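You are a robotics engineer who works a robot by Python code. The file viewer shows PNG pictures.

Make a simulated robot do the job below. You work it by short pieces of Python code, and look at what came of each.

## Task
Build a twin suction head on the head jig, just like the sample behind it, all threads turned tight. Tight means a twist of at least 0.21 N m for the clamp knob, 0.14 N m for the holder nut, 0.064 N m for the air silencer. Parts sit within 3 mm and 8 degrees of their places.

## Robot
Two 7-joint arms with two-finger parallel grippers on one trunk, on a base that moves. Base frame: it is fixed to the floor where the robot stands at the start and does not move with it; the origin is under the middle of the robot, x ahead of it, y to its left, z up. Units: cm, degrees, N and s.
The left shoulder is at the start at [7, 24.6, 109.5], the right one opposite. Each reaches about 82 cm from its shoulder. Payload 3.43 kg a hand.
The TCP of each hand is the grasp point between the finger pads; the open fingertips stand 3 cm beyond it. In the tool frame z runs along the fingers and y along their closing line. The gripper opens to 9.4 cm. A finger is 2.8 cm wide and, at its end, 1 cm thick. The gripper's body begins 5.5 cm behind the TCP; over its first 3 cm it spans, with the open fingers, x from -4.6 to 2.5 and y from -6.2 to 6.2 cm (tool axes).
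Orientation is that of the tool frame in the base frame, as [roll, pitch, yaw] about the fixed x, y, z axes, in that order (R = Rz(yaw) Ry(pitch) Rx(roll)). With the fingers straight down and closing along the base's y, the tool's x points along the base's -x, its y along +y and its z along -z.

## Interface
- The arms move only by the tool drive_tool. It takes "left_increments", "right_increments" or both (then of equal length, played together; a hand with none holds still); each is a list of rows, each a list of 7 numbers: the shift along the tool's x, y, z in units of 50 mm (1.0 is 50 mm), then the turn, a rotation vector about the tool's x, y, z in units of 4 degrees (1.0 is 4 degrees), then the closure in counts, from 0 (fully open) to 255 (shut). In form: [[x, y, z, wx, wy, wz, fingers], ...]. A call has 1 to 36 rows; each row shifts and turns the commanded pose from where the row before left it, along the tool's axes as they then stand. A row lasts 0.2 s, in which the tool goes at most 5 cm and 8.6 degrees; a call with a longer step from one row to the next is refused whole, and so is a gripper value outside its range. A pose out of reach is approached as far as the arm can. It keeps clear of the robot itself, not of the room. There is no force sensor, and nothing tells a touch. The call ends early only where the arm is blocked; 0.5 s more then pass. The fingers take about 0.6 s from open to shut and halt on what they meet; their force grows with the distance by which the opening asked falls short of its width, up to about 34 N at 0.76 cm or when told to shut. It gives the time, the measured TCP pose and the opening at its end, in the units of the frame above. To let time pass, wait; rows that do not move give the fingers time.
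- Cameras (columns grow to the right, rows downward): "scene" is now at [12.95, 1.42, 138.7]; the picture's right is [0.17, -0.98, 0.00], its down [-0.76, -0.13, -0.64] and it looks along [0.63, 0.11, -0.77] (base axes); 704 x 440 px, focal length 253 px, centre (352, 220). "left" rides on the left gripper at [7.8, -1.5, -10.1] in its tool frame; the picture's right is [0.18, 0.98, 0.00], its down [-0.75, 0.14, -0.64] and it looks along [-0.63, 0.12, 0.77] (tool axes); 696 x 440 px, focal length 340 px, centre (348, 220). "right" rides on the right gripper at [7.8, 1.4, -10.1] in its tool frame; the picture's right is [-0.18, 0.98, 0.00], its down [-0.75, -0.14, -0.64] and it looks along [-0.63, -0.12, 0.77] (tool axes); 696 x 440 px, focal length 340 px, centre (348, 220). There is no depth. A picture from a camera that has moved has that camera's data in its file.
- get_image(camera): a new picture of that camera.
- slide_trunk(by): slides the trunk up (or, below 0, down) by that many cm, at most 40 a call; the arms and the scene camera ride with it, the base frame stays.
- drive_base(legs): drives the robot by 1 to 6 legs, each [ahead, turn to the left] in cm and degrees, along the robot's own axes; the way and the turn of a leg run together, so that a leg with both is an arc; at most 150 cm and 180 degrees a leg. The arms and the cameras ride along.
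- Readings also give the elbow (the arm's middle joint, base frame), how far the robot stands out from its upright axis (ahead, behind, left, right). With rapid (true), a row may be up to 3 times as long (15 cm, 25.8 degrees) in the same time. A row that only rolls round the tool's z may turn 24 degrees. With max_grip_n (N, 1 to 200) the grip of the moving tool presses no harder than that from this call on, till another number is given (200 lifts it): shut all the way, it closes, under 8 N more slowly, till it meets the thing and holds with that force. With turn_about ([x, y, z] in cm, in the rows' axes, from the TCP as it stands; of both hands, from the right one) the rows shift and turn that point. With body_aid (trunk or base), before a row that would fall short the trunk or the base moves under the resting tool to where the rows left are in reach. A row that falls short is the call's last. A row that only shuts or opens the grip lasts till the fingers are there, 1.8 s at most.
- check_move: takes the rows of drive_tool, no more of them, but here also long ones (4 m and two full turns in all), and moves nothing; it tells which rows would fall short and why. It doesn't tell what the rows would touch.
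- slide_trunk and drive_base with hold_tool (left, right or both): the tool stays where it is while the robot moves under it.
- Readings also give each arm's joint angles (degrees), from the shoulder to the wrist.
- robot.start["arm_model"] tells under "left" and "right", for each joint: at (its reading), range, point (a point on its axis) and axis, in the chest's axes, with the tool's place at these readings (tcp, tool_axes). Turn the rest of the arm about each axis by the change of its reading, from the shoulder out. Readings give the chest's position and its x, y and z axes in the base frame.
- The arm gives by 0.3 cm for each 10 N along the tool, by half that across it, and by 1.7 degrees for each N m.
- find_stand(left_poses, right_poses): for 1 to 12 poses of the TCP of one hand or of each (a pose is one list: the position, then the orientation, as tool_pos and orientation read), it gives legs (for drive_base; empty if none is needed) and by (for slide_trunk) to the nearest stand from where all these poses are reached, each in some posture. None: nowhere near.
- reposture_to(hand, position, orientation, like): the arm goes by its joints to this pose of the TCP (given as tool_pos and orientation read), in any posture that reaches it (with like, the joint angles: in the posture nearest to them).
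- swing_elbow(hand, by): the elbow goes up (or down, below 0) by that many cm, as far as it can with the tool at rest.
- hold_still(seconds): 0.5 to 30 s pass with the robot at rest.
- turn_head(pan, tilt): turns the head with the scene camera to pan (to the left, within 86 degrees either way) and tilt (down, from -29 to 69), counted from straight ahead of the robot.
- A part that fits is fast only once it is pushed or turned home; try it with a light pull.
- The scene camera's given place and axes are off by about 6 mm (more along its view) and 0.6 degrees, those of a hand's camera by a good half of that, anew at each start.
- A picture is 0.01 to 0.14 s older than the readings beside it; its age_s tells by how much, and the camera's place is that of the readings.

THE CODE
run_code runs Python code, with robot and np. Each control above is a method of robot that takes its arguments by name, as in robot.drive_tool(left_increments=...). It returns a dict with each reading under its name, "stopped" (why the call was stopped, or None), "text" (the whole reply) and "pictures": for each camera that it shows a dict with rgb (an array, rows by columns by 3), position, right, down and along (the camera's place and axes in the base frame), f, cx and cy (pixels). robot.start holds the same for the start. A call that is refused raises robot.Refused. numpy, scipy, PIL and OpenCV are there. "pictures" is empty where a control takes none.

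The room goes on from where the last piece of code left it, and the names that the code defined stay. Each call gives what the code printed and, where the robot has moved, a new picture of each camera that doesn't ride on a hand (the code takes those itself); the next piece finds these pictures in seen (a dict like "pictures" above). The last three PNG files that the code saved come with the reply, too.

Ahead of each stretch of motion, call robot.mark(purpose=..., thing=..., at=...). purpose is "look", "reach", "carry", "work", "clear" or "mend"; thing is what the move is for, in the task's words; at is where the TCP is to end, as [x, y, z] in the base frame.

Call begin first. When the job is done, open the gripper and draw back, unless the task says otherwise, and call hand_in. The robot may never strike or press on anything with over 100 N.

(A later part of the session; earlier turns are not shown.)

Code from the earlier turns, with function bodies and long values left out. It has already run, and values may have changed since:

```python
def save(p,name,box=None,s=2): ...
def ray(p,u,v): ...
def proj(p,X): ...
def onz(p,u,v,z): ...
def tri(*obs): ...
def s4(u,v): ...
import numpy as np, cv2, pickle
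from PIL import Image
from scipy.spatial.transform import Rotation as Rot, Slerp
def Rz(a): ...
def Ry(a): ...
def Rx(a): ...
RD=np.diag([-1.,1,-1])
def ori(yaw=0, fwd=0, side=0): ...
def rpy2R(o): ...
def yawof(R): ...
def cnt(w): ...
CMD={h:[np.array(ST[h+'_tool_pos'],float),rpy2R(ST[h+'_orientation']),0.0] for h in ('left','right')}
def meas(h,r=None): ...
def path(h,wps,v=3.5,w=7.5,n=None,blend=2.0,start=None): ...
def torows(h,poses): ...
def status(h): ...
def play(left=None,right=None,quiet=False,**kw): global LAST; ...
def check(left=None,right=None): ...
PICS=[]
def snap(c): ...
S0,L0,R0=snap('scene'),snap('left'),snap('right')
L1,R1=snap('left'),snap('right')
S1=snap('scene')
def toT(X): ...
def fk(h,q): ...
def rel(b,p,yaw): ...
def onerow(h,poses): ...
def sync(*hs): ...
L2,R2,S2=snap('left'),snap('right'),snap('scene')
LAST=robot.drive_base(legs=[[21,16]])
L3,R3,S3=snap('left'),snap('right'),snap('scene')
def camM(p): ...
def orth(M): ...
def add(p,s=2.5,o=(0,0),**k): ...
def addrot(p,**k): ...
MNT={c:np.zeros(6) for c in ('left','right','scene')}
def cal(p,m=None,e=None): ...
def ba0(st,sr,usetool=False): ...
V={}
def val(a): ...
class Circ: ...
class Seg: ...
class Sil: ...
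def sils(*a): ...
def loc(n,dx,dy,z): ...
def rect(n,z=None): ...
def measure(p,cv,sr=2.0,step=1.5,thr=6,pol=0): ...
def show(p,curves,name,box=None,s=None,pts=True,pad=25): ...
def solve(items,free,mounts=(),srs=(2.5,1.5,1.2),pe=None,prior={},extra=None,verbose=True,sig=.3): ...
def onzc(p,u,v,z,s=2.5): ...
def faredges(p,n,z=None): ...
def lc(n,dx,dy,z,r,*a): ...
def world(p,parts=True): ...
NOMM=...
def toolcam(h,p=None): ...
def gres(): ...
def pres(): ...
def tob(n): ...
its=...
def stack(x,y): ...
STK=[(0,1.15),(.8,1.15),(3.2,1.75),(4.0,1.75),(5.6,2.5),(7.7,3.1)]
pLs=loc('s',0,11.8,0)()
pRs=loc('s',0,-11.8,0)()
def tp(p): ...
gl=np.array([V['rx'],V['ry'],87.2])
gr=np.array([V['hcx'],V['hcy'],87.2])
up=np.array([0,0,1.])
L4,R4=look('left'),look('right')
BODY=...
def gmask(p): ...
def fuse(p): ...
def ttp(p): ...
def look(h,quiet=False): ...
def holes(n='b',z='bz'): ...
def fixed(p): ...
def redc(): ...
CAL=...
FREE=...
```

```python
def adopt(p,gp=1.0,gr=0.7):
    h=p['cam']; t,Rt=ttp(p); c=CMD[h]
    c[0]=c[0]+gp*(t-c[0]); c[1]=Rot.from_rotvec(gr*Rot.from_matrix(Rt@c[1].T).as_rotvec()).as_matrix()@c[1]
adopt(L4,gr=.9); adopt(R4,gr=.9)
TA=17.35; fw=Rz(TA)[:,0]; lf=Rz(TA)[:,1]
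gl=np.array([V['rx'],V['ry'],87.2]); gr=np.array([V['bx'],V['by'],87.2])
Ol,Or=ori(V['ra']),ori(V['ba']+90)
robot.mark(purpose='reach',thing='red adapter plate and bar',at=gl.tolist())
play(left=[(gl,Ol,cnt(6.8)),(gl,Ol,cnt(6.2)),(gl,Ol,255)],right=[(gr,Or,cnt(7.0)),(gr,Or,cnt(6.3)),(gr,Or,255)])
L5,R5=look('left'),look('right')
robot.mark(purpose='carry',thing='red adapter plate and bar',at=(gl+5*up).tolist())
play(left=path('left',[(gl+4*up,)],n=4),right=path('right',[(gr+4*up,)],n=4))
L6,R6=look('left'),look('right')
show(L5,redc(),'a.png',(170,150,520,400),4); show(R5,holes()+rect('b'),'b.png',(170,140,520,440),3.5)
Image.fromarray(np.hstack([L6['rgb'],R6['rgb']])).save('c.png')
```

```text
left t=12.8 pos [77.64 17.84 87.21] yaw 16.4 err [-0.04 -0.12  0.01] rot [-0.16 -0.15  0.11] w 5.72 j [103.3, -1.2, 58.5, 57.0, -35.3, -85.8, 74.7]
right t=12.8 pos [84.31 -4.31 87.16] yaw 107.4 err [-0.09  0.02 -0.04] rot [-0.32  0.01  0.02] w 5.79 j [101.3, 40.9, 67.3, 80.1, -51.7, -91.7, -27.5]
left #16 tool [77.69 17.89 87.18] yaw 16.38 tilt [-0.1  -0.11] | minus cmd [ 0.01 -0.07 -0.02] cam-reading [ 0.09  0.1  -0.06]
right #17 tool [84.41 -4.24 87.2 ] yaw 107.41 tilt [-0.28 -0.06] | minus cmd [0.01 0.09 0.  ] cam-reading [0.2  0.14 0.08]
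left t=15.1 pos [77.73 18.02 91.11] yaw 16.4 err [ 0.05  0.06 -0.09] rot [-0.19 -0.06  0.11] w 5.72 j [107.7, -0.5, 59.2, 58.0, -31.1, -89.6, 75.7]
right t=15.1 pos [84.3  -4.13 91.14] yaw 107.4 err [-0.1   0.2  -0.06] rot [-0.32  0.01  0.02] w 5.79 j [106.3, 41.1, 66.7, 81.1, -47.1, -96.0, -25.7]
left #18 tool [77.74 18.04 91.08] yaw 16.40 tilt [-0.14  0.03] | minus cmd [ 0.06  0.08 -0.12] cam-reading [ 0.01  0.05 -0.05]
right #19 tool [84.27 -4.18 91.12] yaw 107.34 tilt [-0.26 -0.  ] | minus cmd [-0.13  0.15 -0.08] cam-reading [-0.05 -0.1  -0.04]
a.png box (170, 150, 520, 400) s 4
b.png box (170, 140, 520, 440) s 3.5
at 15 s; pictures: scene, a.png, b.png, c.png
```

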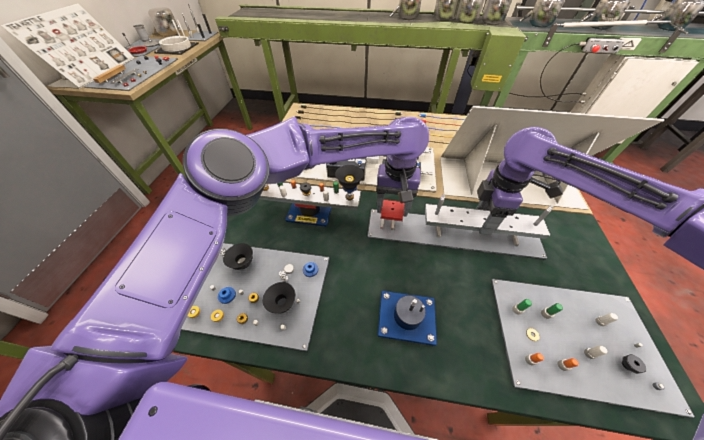

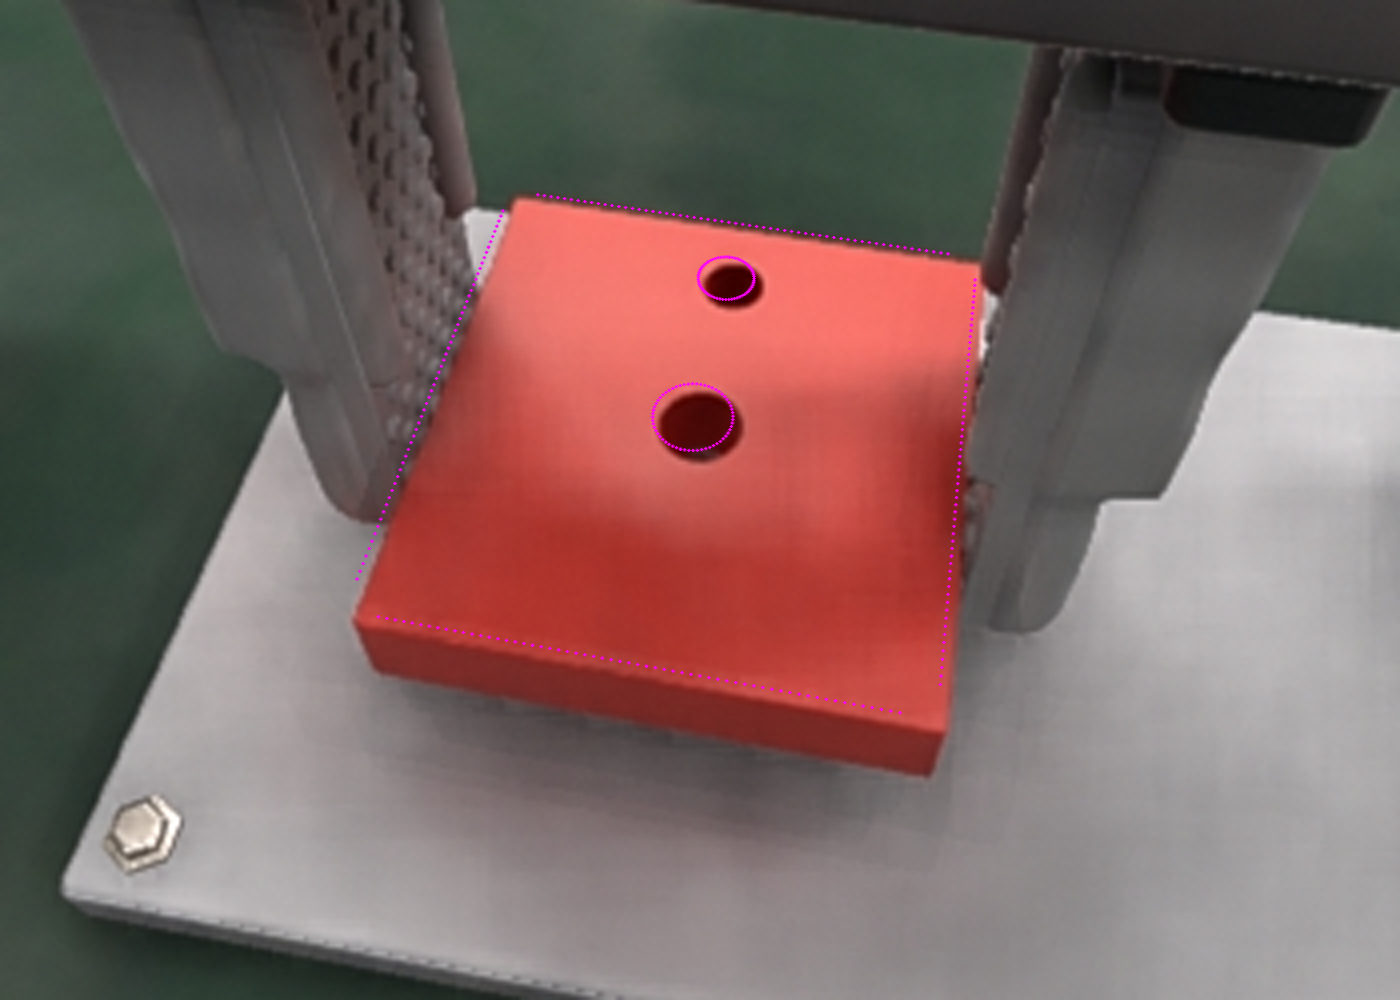

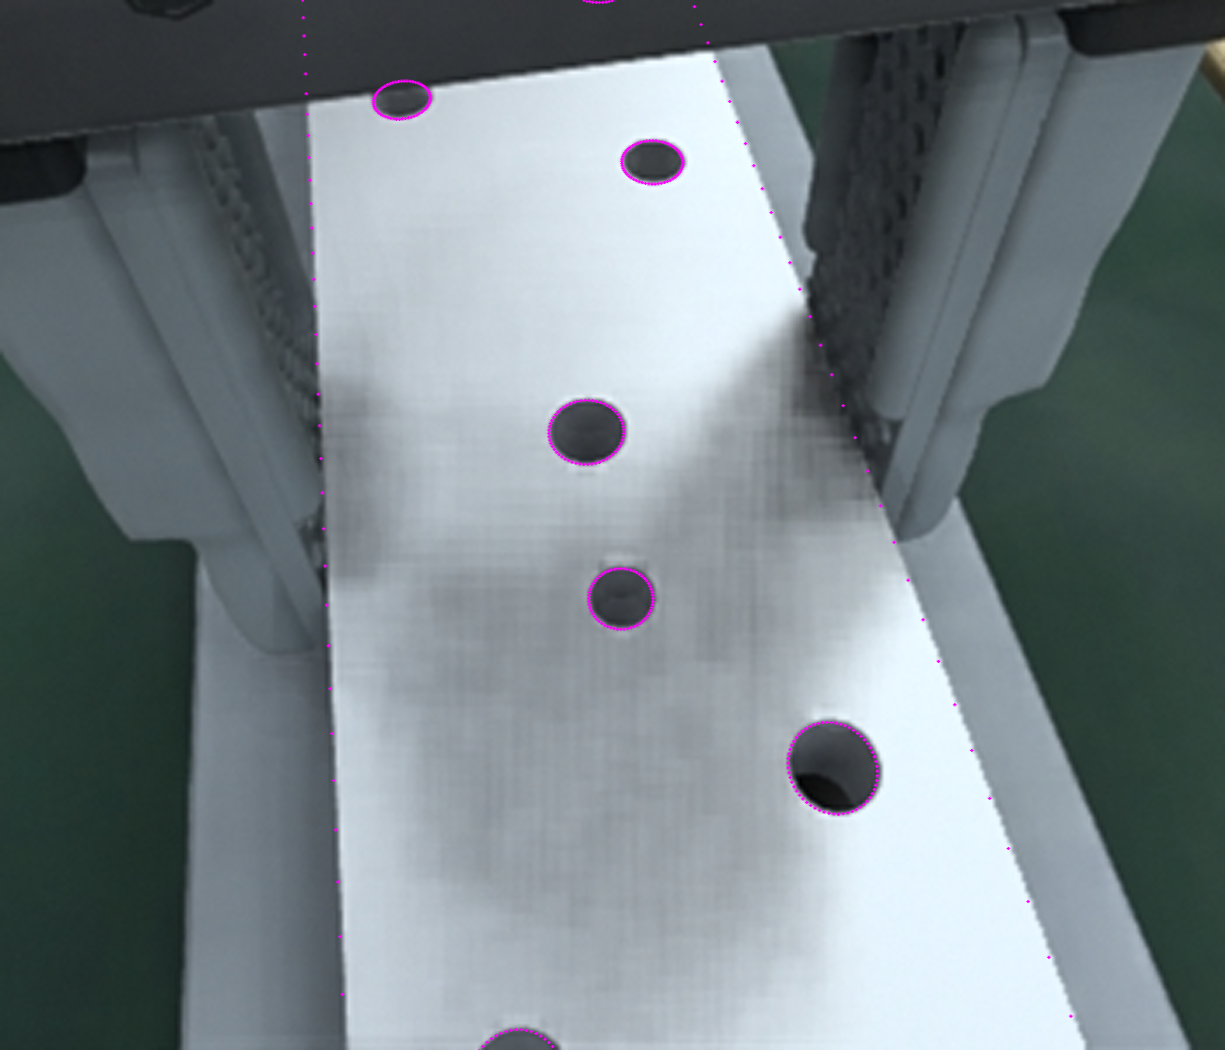

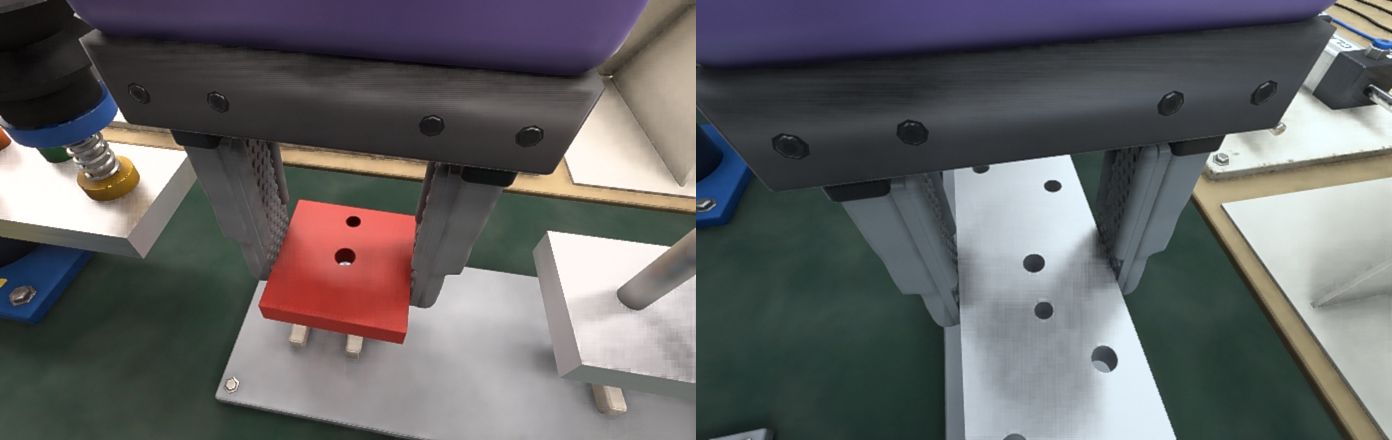

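```python
J=np.array([V['jx'],V['jy'],0])
def T(x,y,z): return J+fw*x+lf*y+up*z
def toT(X): d=np.array(X)-J; return np.array([d@fw,d@lf,d[2]])
def handpic(p):
    a,M=NOMM[p['cam']]; M=RD@M; q=dict(p); q.update(position=RD@a,right=M[:,0],down=M[:,1],along=M[:,2],id=('h',p['id'])); q.pop('e',None); return q
def redh(): return rect('q')[0:1]+rect('q')[2:3]+[Circ('qx','qy','qz','rcr'),lc('q','rdo',0,'qz','rdr')]
V.update(qx=0,qy=-.05,qz=V['rz']-87.19,qa=0,qd=V['rd'],qw=V['rw'],ux=0,uy=0,uz=V['bz']-87.2,ua=-90,ud=V['bd'],uw=29)
for p in (L5,L6): solve([(handpic(p),c) for c in redh()],['qx','qy','qz','qa'],srs=(4,2,1.3))
for p in (R5,R6): solve([(handpic(p),c) for c in holes('u','uz')+rect('u')[0::2]],['ux','uy','uz','ua'],srs=(4,2,1.3))
robot.mark(purpose='carry',thing='red adapter plate',at=T(0,0,95.5).tolist())
b0=dict(LAST)
LAST=robot.drive_base(legs=[[-10,0]]); print(LAST['text'])
L7,R7=look('left'),look('right')
for p in (L7,R7): CMD[p['cam']][0]=ttp(p)[0]; adopt(p,gr=.5)
w=path('left',[(T(9,3,96.2),ori(TA-35)),(T(0,0,95.7),ori(TA-90))],v=2.5)
check(left=w)
```

```text
n 201 med 0.17 | qx=-0.113(0.012) qy=-0.036(0.008) qz=-1.974(0.019) qa=-0.182(0.167)
n 199 med 0.17 | qx=-0.113(0.013) qy=-0.034(0.008) qz=-1.973(0.020) qa=-0.200(0.171)
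n 219 med 0.16 | ux=-0.077(0.004) uy=0.016(0.003) uz=-1.576(0.008) ua=-90.031(0.041)
n 219 med 0.17 | ux=-0.076(0.004) uy=0.015(0.003) uz=-1.574(0.008) ua=-90.044(0.042)
time_s: 16.9
left_tool_pos: [68.17, 14.99, 91.19]
left_orientation: [-179.8, -0.3, -163.7]
left_gripper_width: 5.72
left_joint angles: [107.7, -0.6, 59.2, 57.9, -31.0, -89.6, 75.7]
left_elbow: [39.15, 30.77, 117.37]
right_tool_pos: [74.77, -7.03, 91.01]
right_orientation: [179.8, -0.3, -72.6]
right_gripper_width: 5.79
right_joint angles: [106.3, 41.1, 66.7, 81.0, -46.9, -96.1, -25.8]
right_elbow: [51.79, -31.24, 115.3]
trunk travel left (down, up): [-67.8, 16.2]
robot x, y, heading: [11.58, 0.32, 16.2]
stands out: [64.4, 27.2, 31.1, 49.4]
chest position: [11.89, 0.14, 109.83]
chest axes: [[0.9601, 0.2796, -0.0022], [-0.2796, 0.9601, 0.0007], [0.0023, -0.0001, 1.0]]
head pan, tilt: [10.0, 50.2]
left #20 tool [68.18 15.01 91.11] yaw 16.29 tilt [-0.24  0.16] | minus cmd [-9.5  -2.95 -0.09] cam-reading [ 0.02  0.04 -0.15]
right #21 tool [74.76 -7.11 91.04] yaw 107.34 tilt [-0.29  0.04] | minus cmd [-9.64 -2.78 -0.16] cam-reading [-0.02 -0.17  0.07]
every row is in reach
at 17 s; pictures: scene
```

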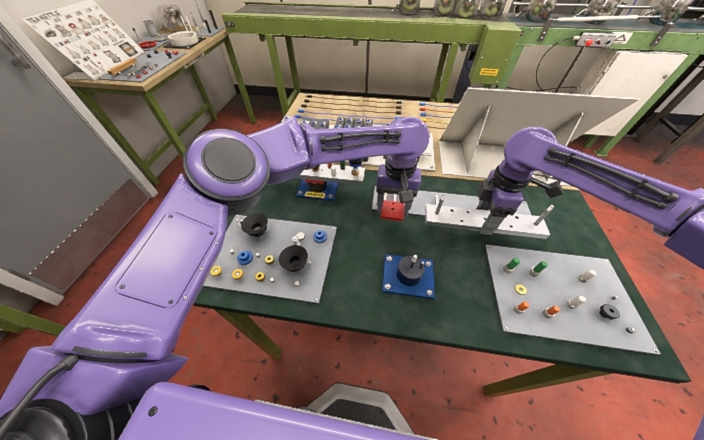

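```python
def toolfor(xy,z,yaw,off):  # TCP so that the held part (off in the hand frame) stands on xy
    q=np.array([xy[0],xy[1],z])-Rz(yaw)@[off[0],off[1],0]; return q
yl=TA-90-V['qa']
play(left=path('left',[(T(9,3,96.2),ori(TA-35)),(toolfor(J,95.4,yl,(V['qx'],V['qy'])),ori(yl))],v=2.5))
L8=look('left')
def locate(p,cv,pe=(.05,.06),srs=(4,2,1.3),free=(),**k):
    o=solve([(p,)+(c if isinstance(c,tuple) else (c,)) for c in cv],list(free),pe=pe,srs=srs,**k); print('e',p['e'],'sd',o['sd'][-6:]*10,'tool',ttp(p)[0]); return o
cvs=[Circ('jx','jy','jz','jr',-60,60)]+[Seg(s.A,s.B,*rg) for s,rg in ((rect('jp')[0],(.05,.6)),(rect('jp')[2],(.4,.95)))]+faredges(L8,'rt')+faredges(L8,'bt','rtz')
_=show(L8,cvs,'a.png',(0,0,696,440),2.5)
```

```text
left t=20.4 pos [55.11  5.34 95.41] yaw -72.5 err [-0.12  0.04  0.01] rot [-0.13  0.07 -0.05] w 5.72 j [108.8, 6.9, 78.5, 90.5, -41.7, -97.2, 21.1]
left #22 tool [55.15  5.35 95.37] yaw -72.53 tilt [-0.13 -0.01] | minus cmd [-0.09  0.05 -0.03] cam-reading [ 0.08  0.03 -0.09]
a.png box (0, 0, 696, 440) s 2.5
at 20 s; pictures: scene, a.png
```

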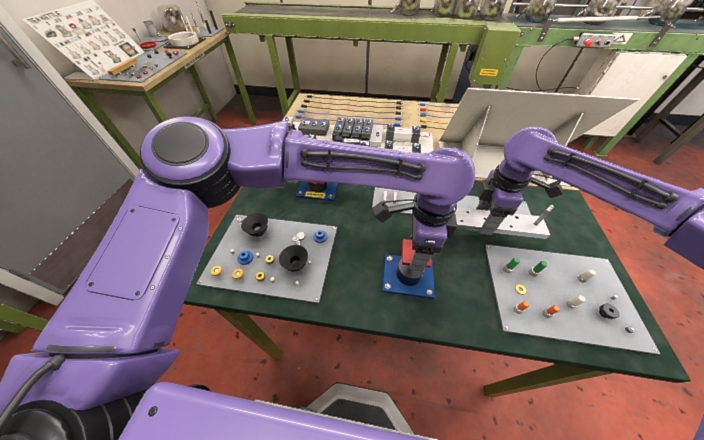

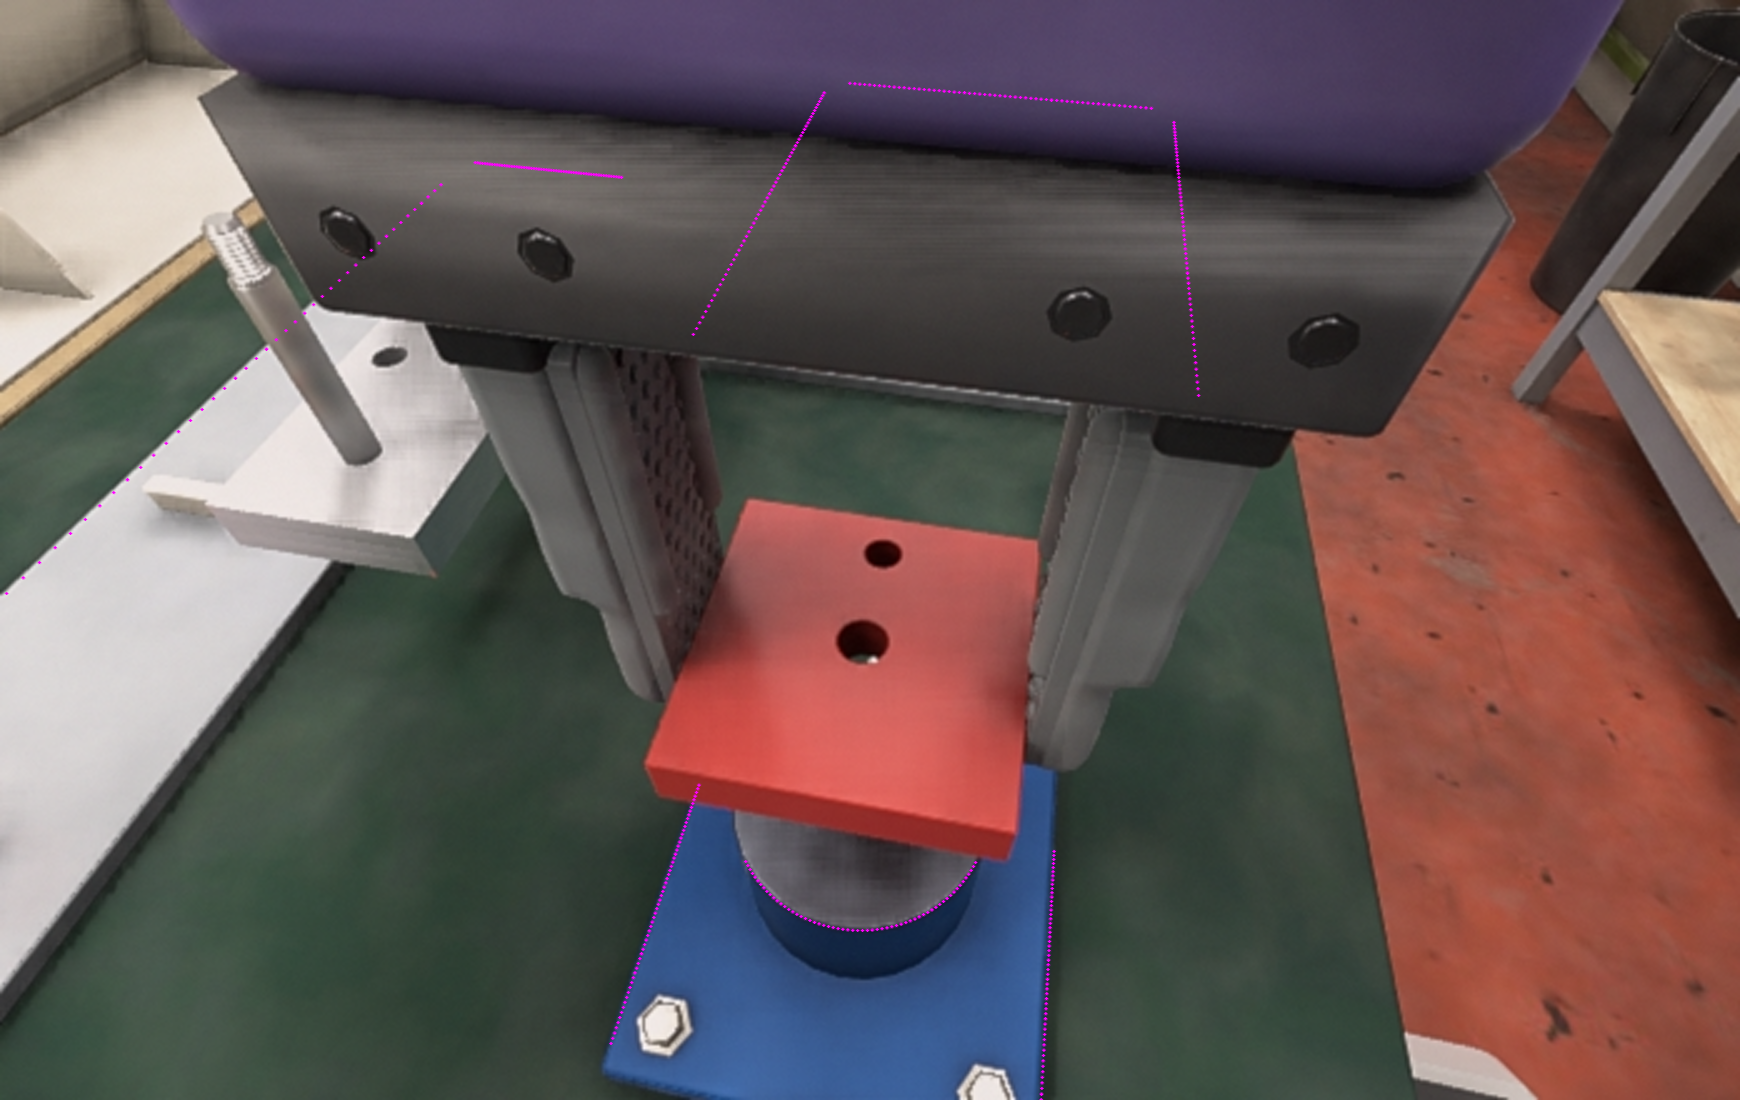

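```python
locate(L8,cvs[:3]+cvs[-3:])
solve([(handpic(L8),c) for c in redh()],['qx','qy','qz','qa'])
adopt(L8)
def P(z): return toolfor(J,z,yl,(V['qx'],V['qy']))
robot.mark(purpose='carry',thing='red adapter plate',at=P(90.05).tolist())
play(left=[(P(z),ori(yl),255) for z in (95.2,94.9,94.6,94.3,94.05)])
L9=look('left')
if tp(L9)[0][2]<94.25:
    play(left=[(P(z),ori(yl),255) for z in (93.5,92.9,92.5,92.2,91.9)])
    L10=look('left')
else: L10=L9
cv=[Circ('jx','jy','jz','jr',-40,40)]+cvs[1:3]
show(L9,cv,'a.png',(200,170,480,440),4);_=show(L10,cv,'b.png',(200,170,480,440),4)
```

```text
n 191 med 0.18 | 
e [ 0.01  0.01 -0.    0.01  0.11 -0.02] sd [0.14 0.2  0.24 0.53 0.38 0.54] tool [55.13  5.37 95.35]
n 198 med 0.14 | qx=-0.112(0.012) qy=-0.028(0.008) qz=-1.976(0.019) qa=-0.164(0.158)
left t=21.7 pos [55.33  5.28 94.19] yaw -72.5 err [ 0.1  -0.02  0.14] rot [-0.13  0.07 -0.05] w 5.72 j [107.9, 6.4, 77.6, 90.4, -43.1, -95.8, 20.7]
left #23 tool [55.23  5.35 94.12] yaw -72.45 tilt [-0.1   0.06] | minus cmd [-0.    0.04  0.07] cam-reading [-0.21  0.13 -0.13]
left t=23.0 pos [55.2   5.35 92.14] yaw -72.5 err [-0.03  0.05  0.24] rot [-0.03  0.1  -0.05] w 5.72 j [105.3, 6.2, 76.8, 90.5, -46.3, -94.2, 20.5]
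left #24 tool [55.17  5.32 92.11] yaw -72.54 tilt [-0.05  0.03] | minus cmd [-0.05  0.02  0.21] cam-reading [-0.05 -0.06 -0.07]
a.png box (200, 170, 480, 440) s 4
b.png box (200, 170, 480, 440) s 4
at 23 s; pictures: scene, a.png, b.png
```

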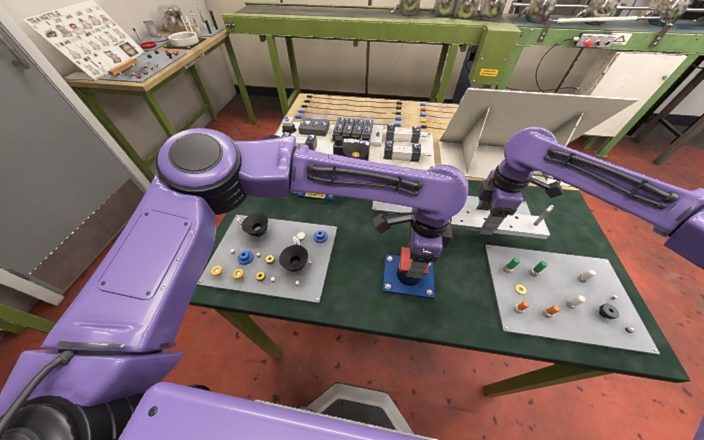

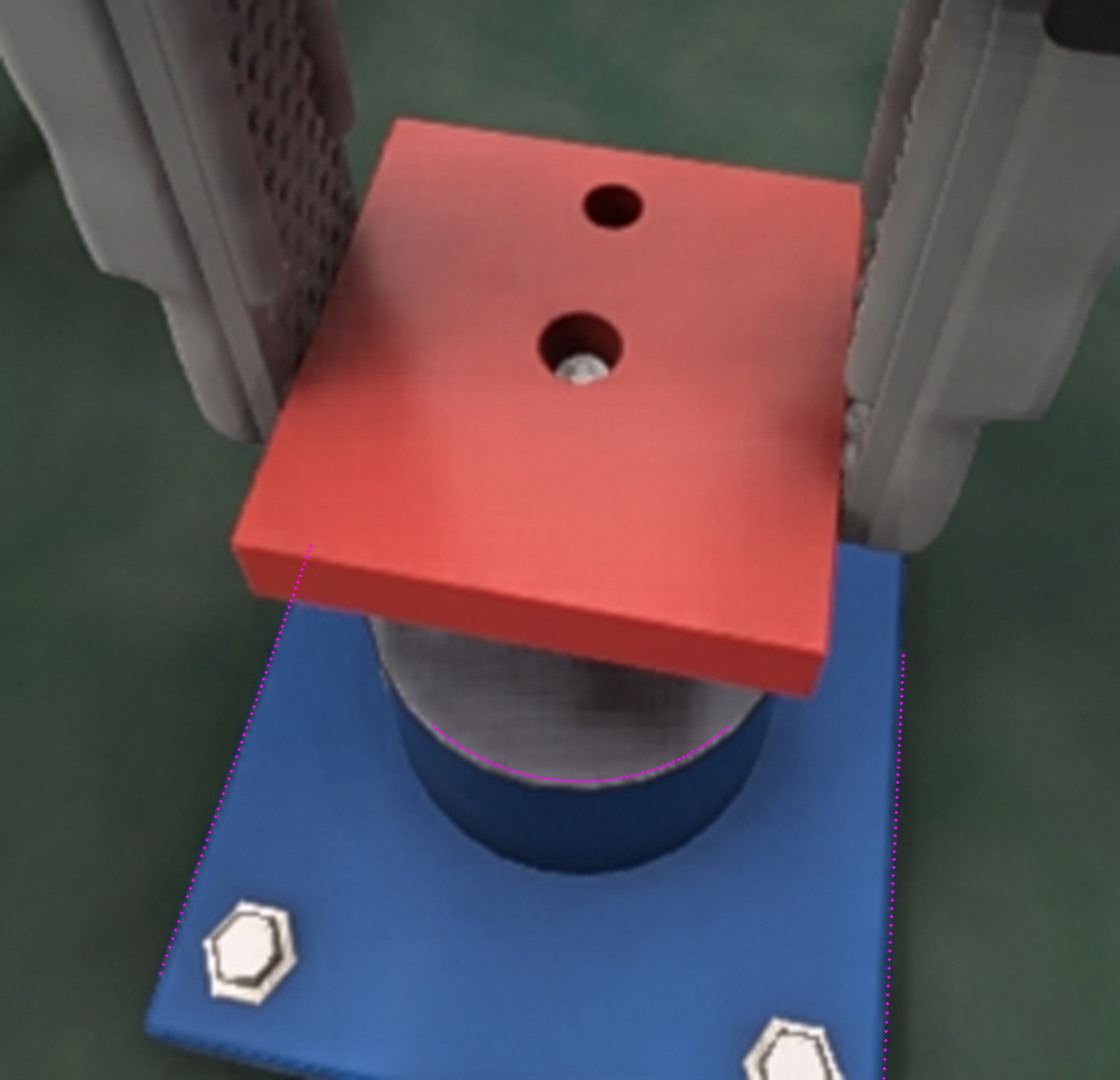

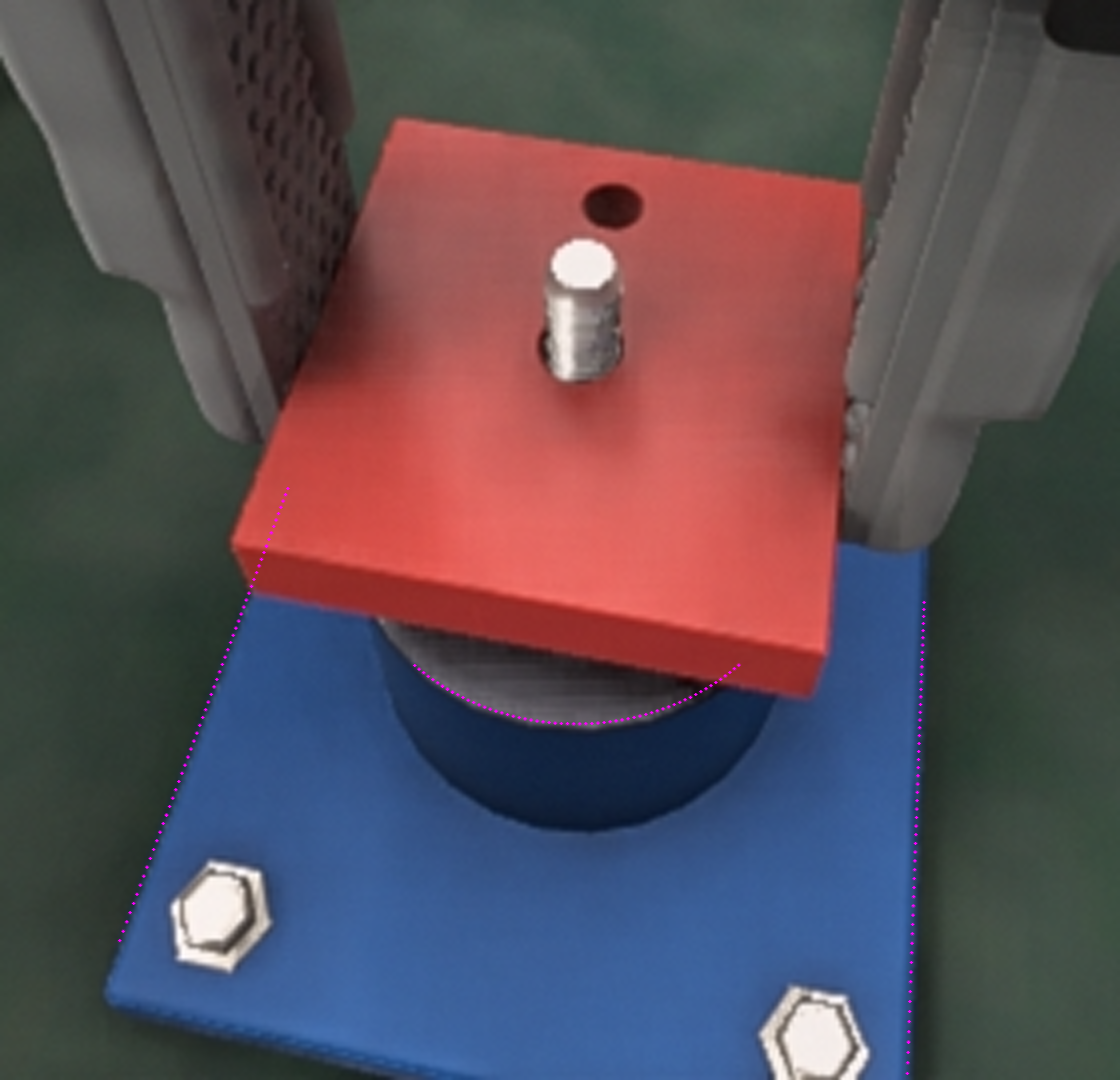

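```python
play(left=[(P(z),ori(yl),255) for z in (91.4,90.8,90.35,90.05,89.85,89.85)])
L11=look('left')
locate(L11,cvs[1:3]+[Circ('jx','jy','jpz','jr',-50,50)]); solve([(handpic(L11),c) for c in redh()],['qx','qy','qz','qa'])
_=show(L11,cv[1:],'b.png',(200,170,480,440),4)
```

```text
left t=24.4 pos [55.19  5.34 90.25] yaw -72.5 err [-0.04  0.04  0.4 ] rot [-0.06  0.19 -0.05] w 5.72 j [103.7, 5.9, 75.3, 90.4, -48.7, -91.9, 19.8]
left #25 tool [55.21  5.34 90.22] yaw -72.50 tilt [-0.09  0.13] | minus cmd [-0.02  0.04  0.37] cam-reading [ 0.04  0.01 -0.06]
n 173 med 0.17 | 
e [ 0.03 -0.04  0.01 -0.02 -0.01  0.02] sd [0.19 0.19 0.18 0.56 0.56 0.56] tool [55.24  5.3  90.23]
n 157 med 0.15 | qx=-0.115(0.012) qy=-0.066(0.007) qz=-1.974(0.021) qa=-0.146(0.155)
b.png box (200, 170, 480, 440) s 4
at 24 s; pictures: scene, b.png
```

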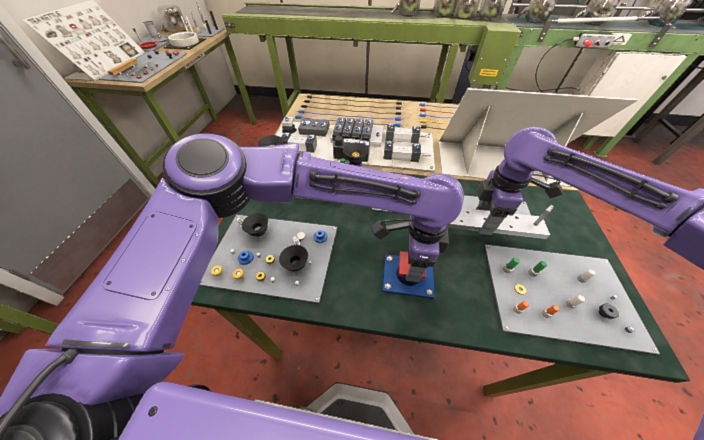

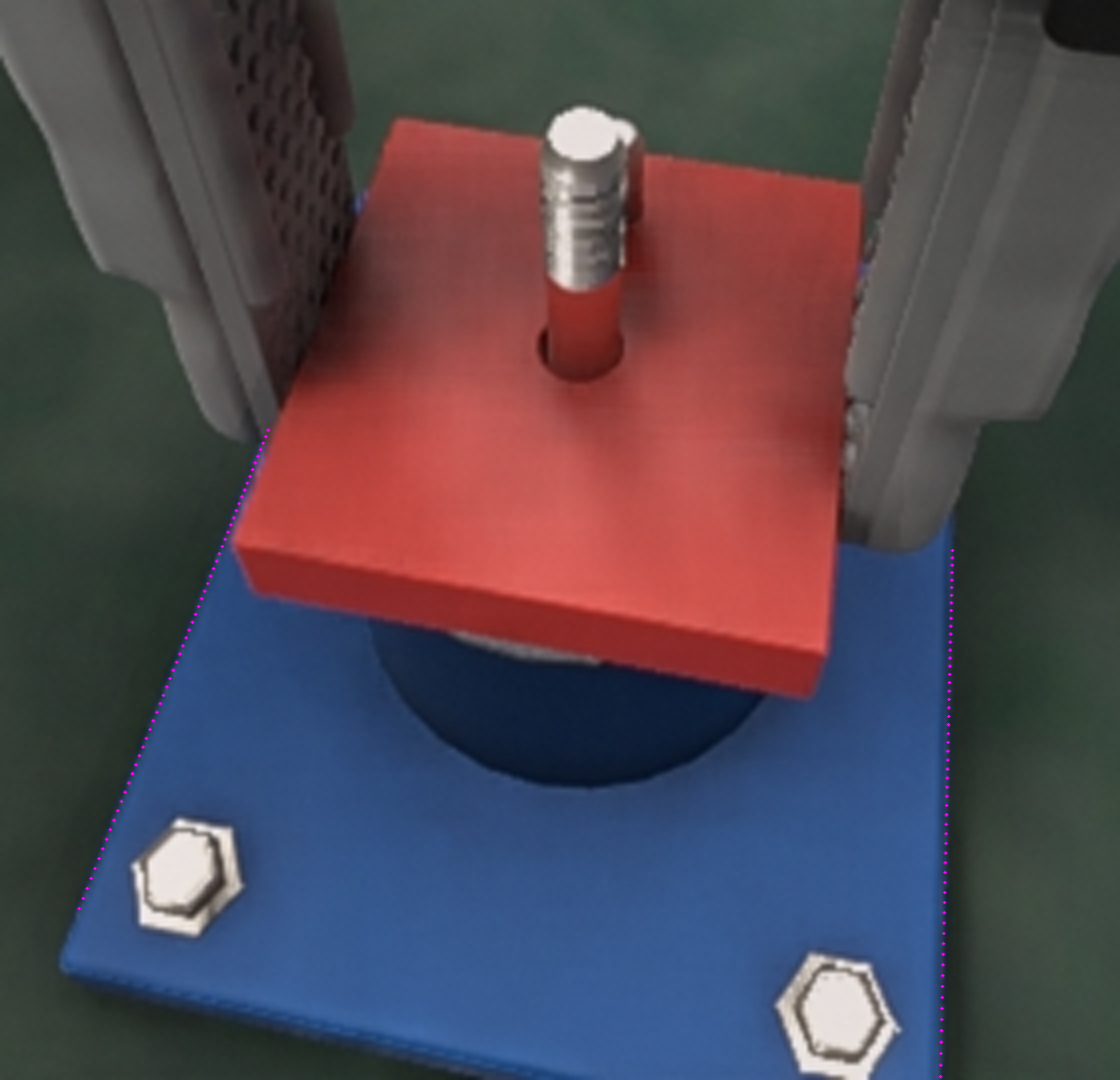

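```python
def hold(h,n): return [tuple(CMD[h])]*n
yr=TA-V['ua']
def PB(z,dx=0): return toolfor(T(dx,0,0),z,yr,(V['ux'],V['uy']))
wl=[(P(90.2),ori(yl),cnt(6.6)),(P(90.4),ori(yl),cnt(7.2))]
wl+=path('left',[(P(97.5),),(T(-2,16,100),ori(TA-50),cnt(6)),(T(-5.5,38,98),ori(TA),cnt(5))],start=wl[-1],v=3.8)
wr=path('right',[(T(13,-16,95.6),ori(yr)),(PB(95.4,6.5),)],v=2.6)
wr=hold('right',len(wl)-len(wr))+wr
print(len(wl),len(wr)); check(left=wl,right=wr)
robot.mark(purpose='carry',thing='bar',at=PB(95.4,6.5).tolist())
play(left=wl,right=wr)
L12,R8=look('left'),look('right')
V.update(rx=V['jx'],ry=V['jy'],rz=88.22,ra=TA-90)
show(R8,redc()+faredges(R8,'jp')+sils('jx','jy',88.5,91,'studr')+sils('dx','dy',88.3,89.2,'dowr')+faredges(R8,'lt','rtz')+faredges(R8,'bt','rtz'),'a.png',(0,0,696,440),2.5); save(L12,'b.png',s=2.5)
```

```text
18 18
every row is in reach
left t=28.5 pos [38.38 40.02 98.06] yaw 17.2 err [-0.21 -0.01  0.06] rot [ 0.09 -0.29 -0.15] w 5.05 j [144.9, 83.1, 47.5, 131.8, -38.7, -116.8, 87.2]
right t=28.5 pos [61.08  7.45 95.47] yaw 107.3 err [-0.28  0.03  0.07] rot [-0.32  0.01 -0.09] w 5.79 j [115.0, 26.0, 67.9, 95.9, -40.5, -93.7, 0.3]
left #26 tool [38.38 40.04 98.06] yaw 17.25 tilt [ 0.11 -0.25] | minus cmd [-0.2   0.01  0.06] cam-reading [ 0.    0.05 -0.  ]
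right #27 tool [61.18  7.47 95.45] yaw 107.33 tilt [-0.31 -0.05] | minus cmd [-0.18  0.05  0.05] cam-reading [ 0.2   0.03 -0.04]
a.png box (0, 0, 696, 440) s 2.5
at 28 s; pictures: scene, a.png, b.png
```

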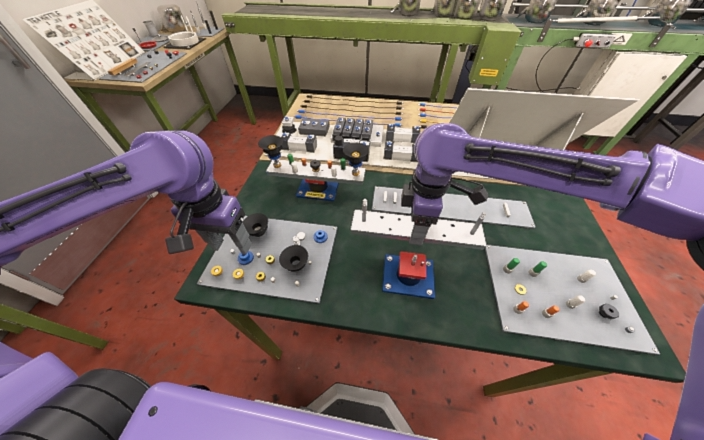

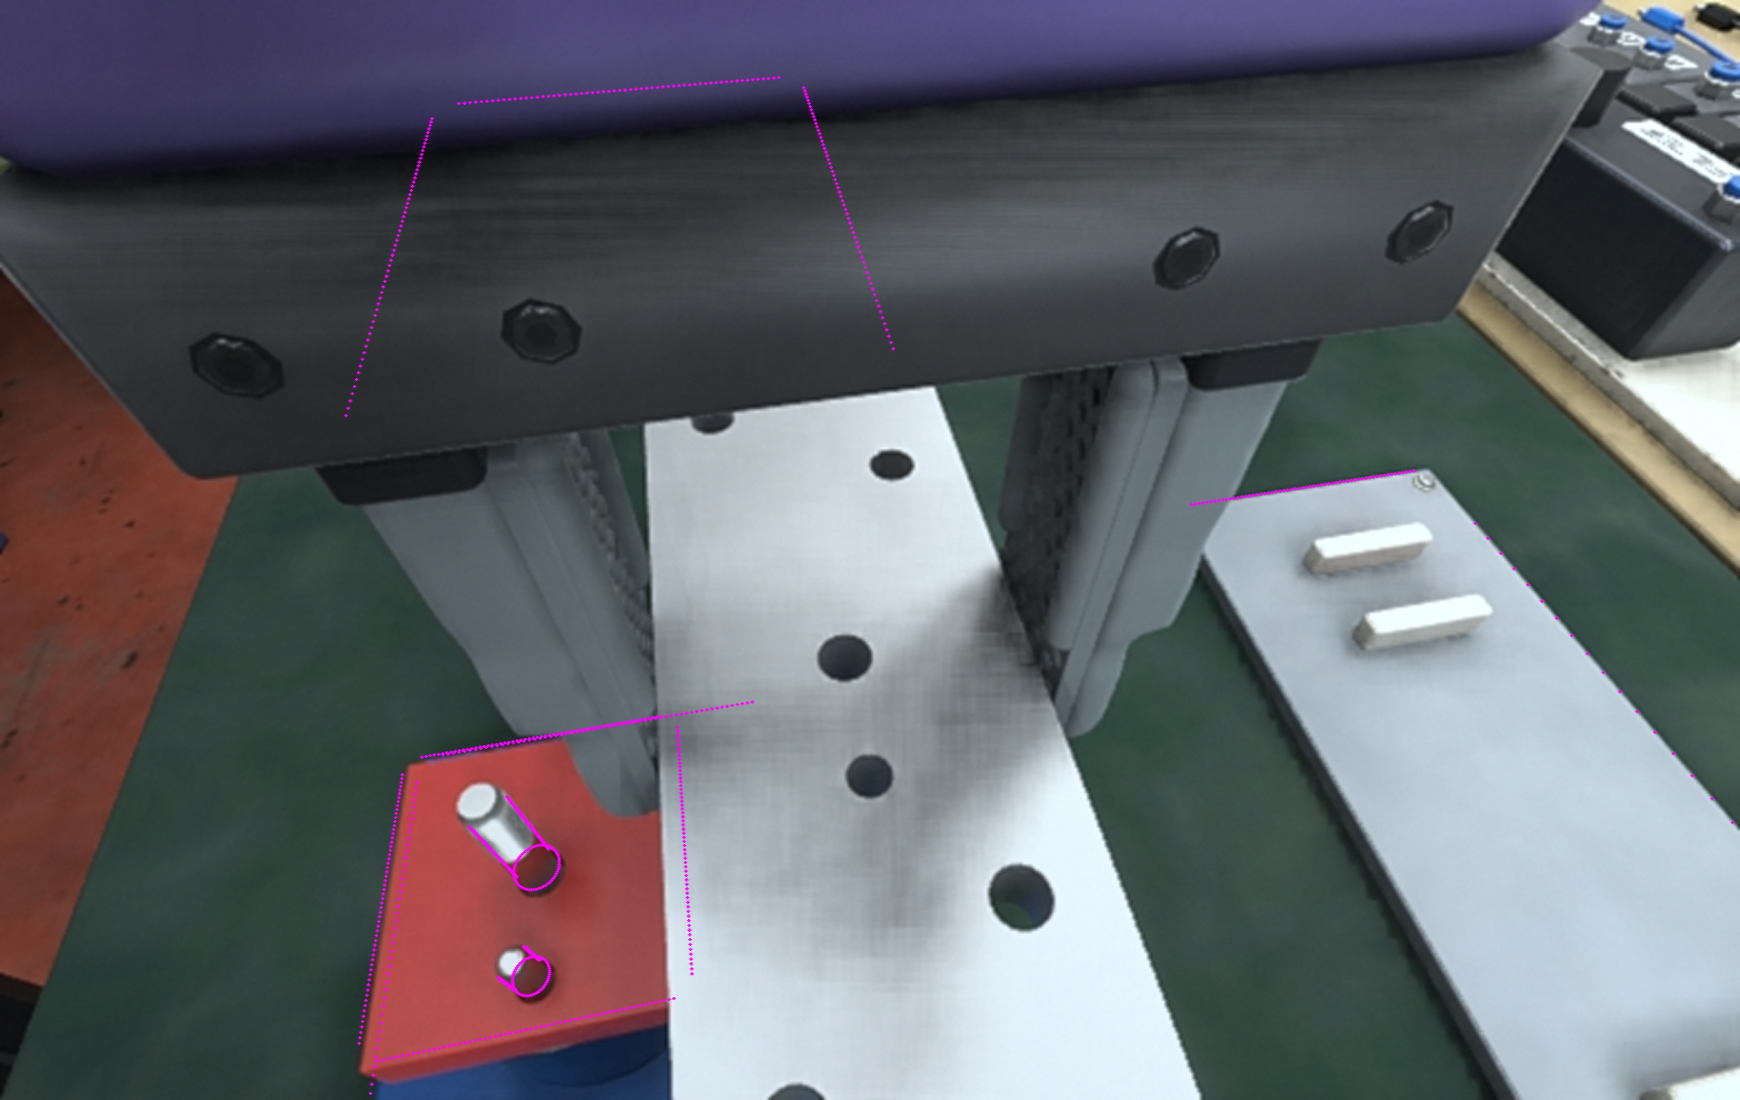

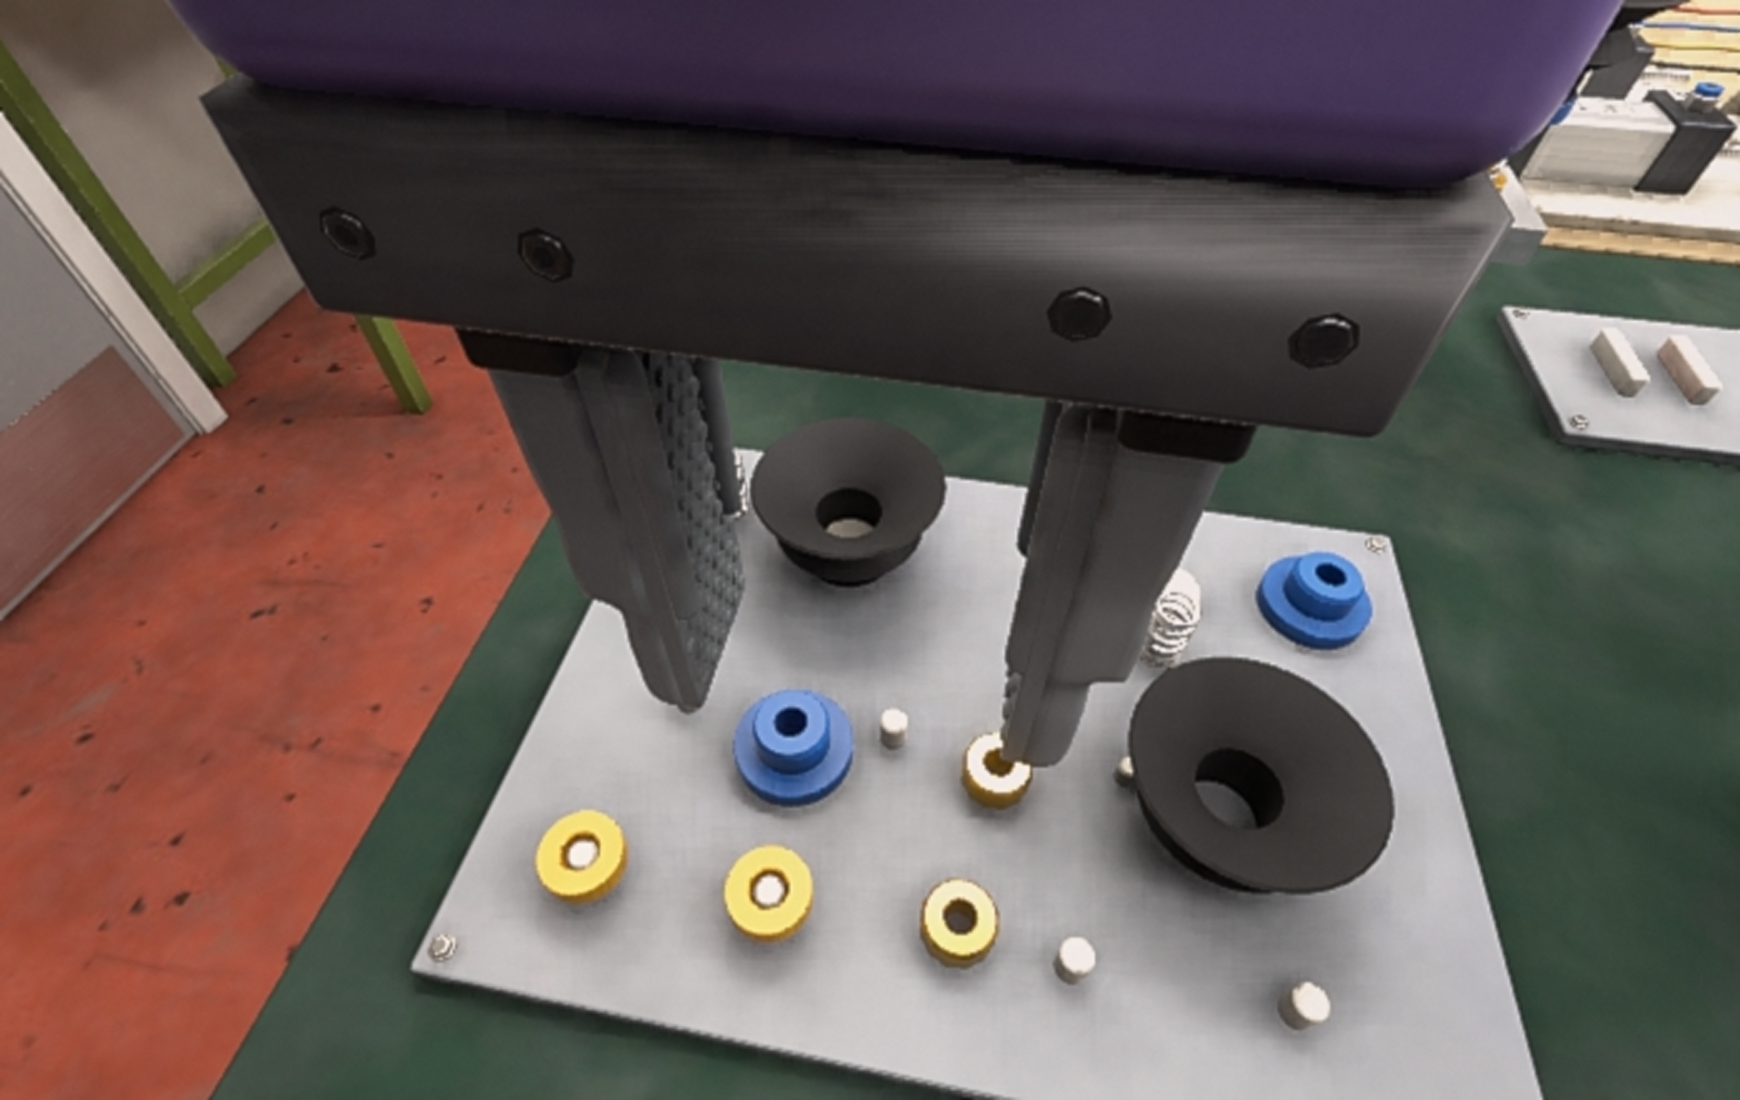

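```python
V.update(stx=V['jx'],sty=V['jy'],stz=91.55,str_=.3,dtx=55.76,dty=3.49,dtz=89.4,dtr=.22)
for p in (L11,L10): p.setdefault('e',np.zeros(6))
solve([(p,Circ('stx','sty','stz','str_')) for p in (L2,L11,R8,R3)],['stx','sty','stz','str_'])
solve([(p,Circ('dtx','dty','dtz','dtr')) for p in (L2,R8)],['dtx','dty','dtz','dtr'])
def redw(): return [Seg(s.A,s.B,*rg) for s,rg in zip(rect('r'),((.05,.5),(.05,.95),(.05,.85)))]
locate(R8,faredges(R8,'bt','rtz')+[Circ('stx','sty','stz','str_')])
solve([(R8,c) for c in redw()],['rx','ry','ra'],srs=(3,2,1.3))
solve([(handpic(R8),c) for c in holes('u','uz')+rect('u')[0::2]],['ux','uy','uz','ua'])
q=onz(cal(R8),511/2.5,963/2.5,89.4); print('dowel top',q,np.degrees(np.arctan2(q[1]-V['sty'],q[0]-V['stx']))+90)
_=show(R8,redw()+[Circ('stx','sty','stz','str_'),Circ('dtx','dty','dtz','dtr')],'a.png',(135,285,280,440),7)
```

```text
n 70 med 0.26 | stx=55.181(0.006) sty=5.351(0.007) stz=91.559(0.009) str_=0.304(0.004)
n 28 med 0.20 | dtx=55.793(0.009) dty=3.449(0.009) dtz=89.356(0.020) dtr=0.197(0.006)
n 78 med 0.09 | 
e [-0.01 -0.   -0.01  0.04 -0.    0.05] sd [0.24 0.16 0.21 0.46 0.48 0.39] tool [61.16  7.47 95.44]
n 140 med 0.12 | rx=55.285(0.006) ry=5.321(0.005) ra=-72.585(0.163)
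n 219 med 0.14 | ux=-0.078(0.004) uy=0.016(0.003) uz=-1.570(0.008) ua=-90.045(0.040)
dowel top [55.8   3.42 89.4 ] 17.726924224493544
a.png box (135, 285, 280, 440) s 7
at 28 s; pictures: a.png
```

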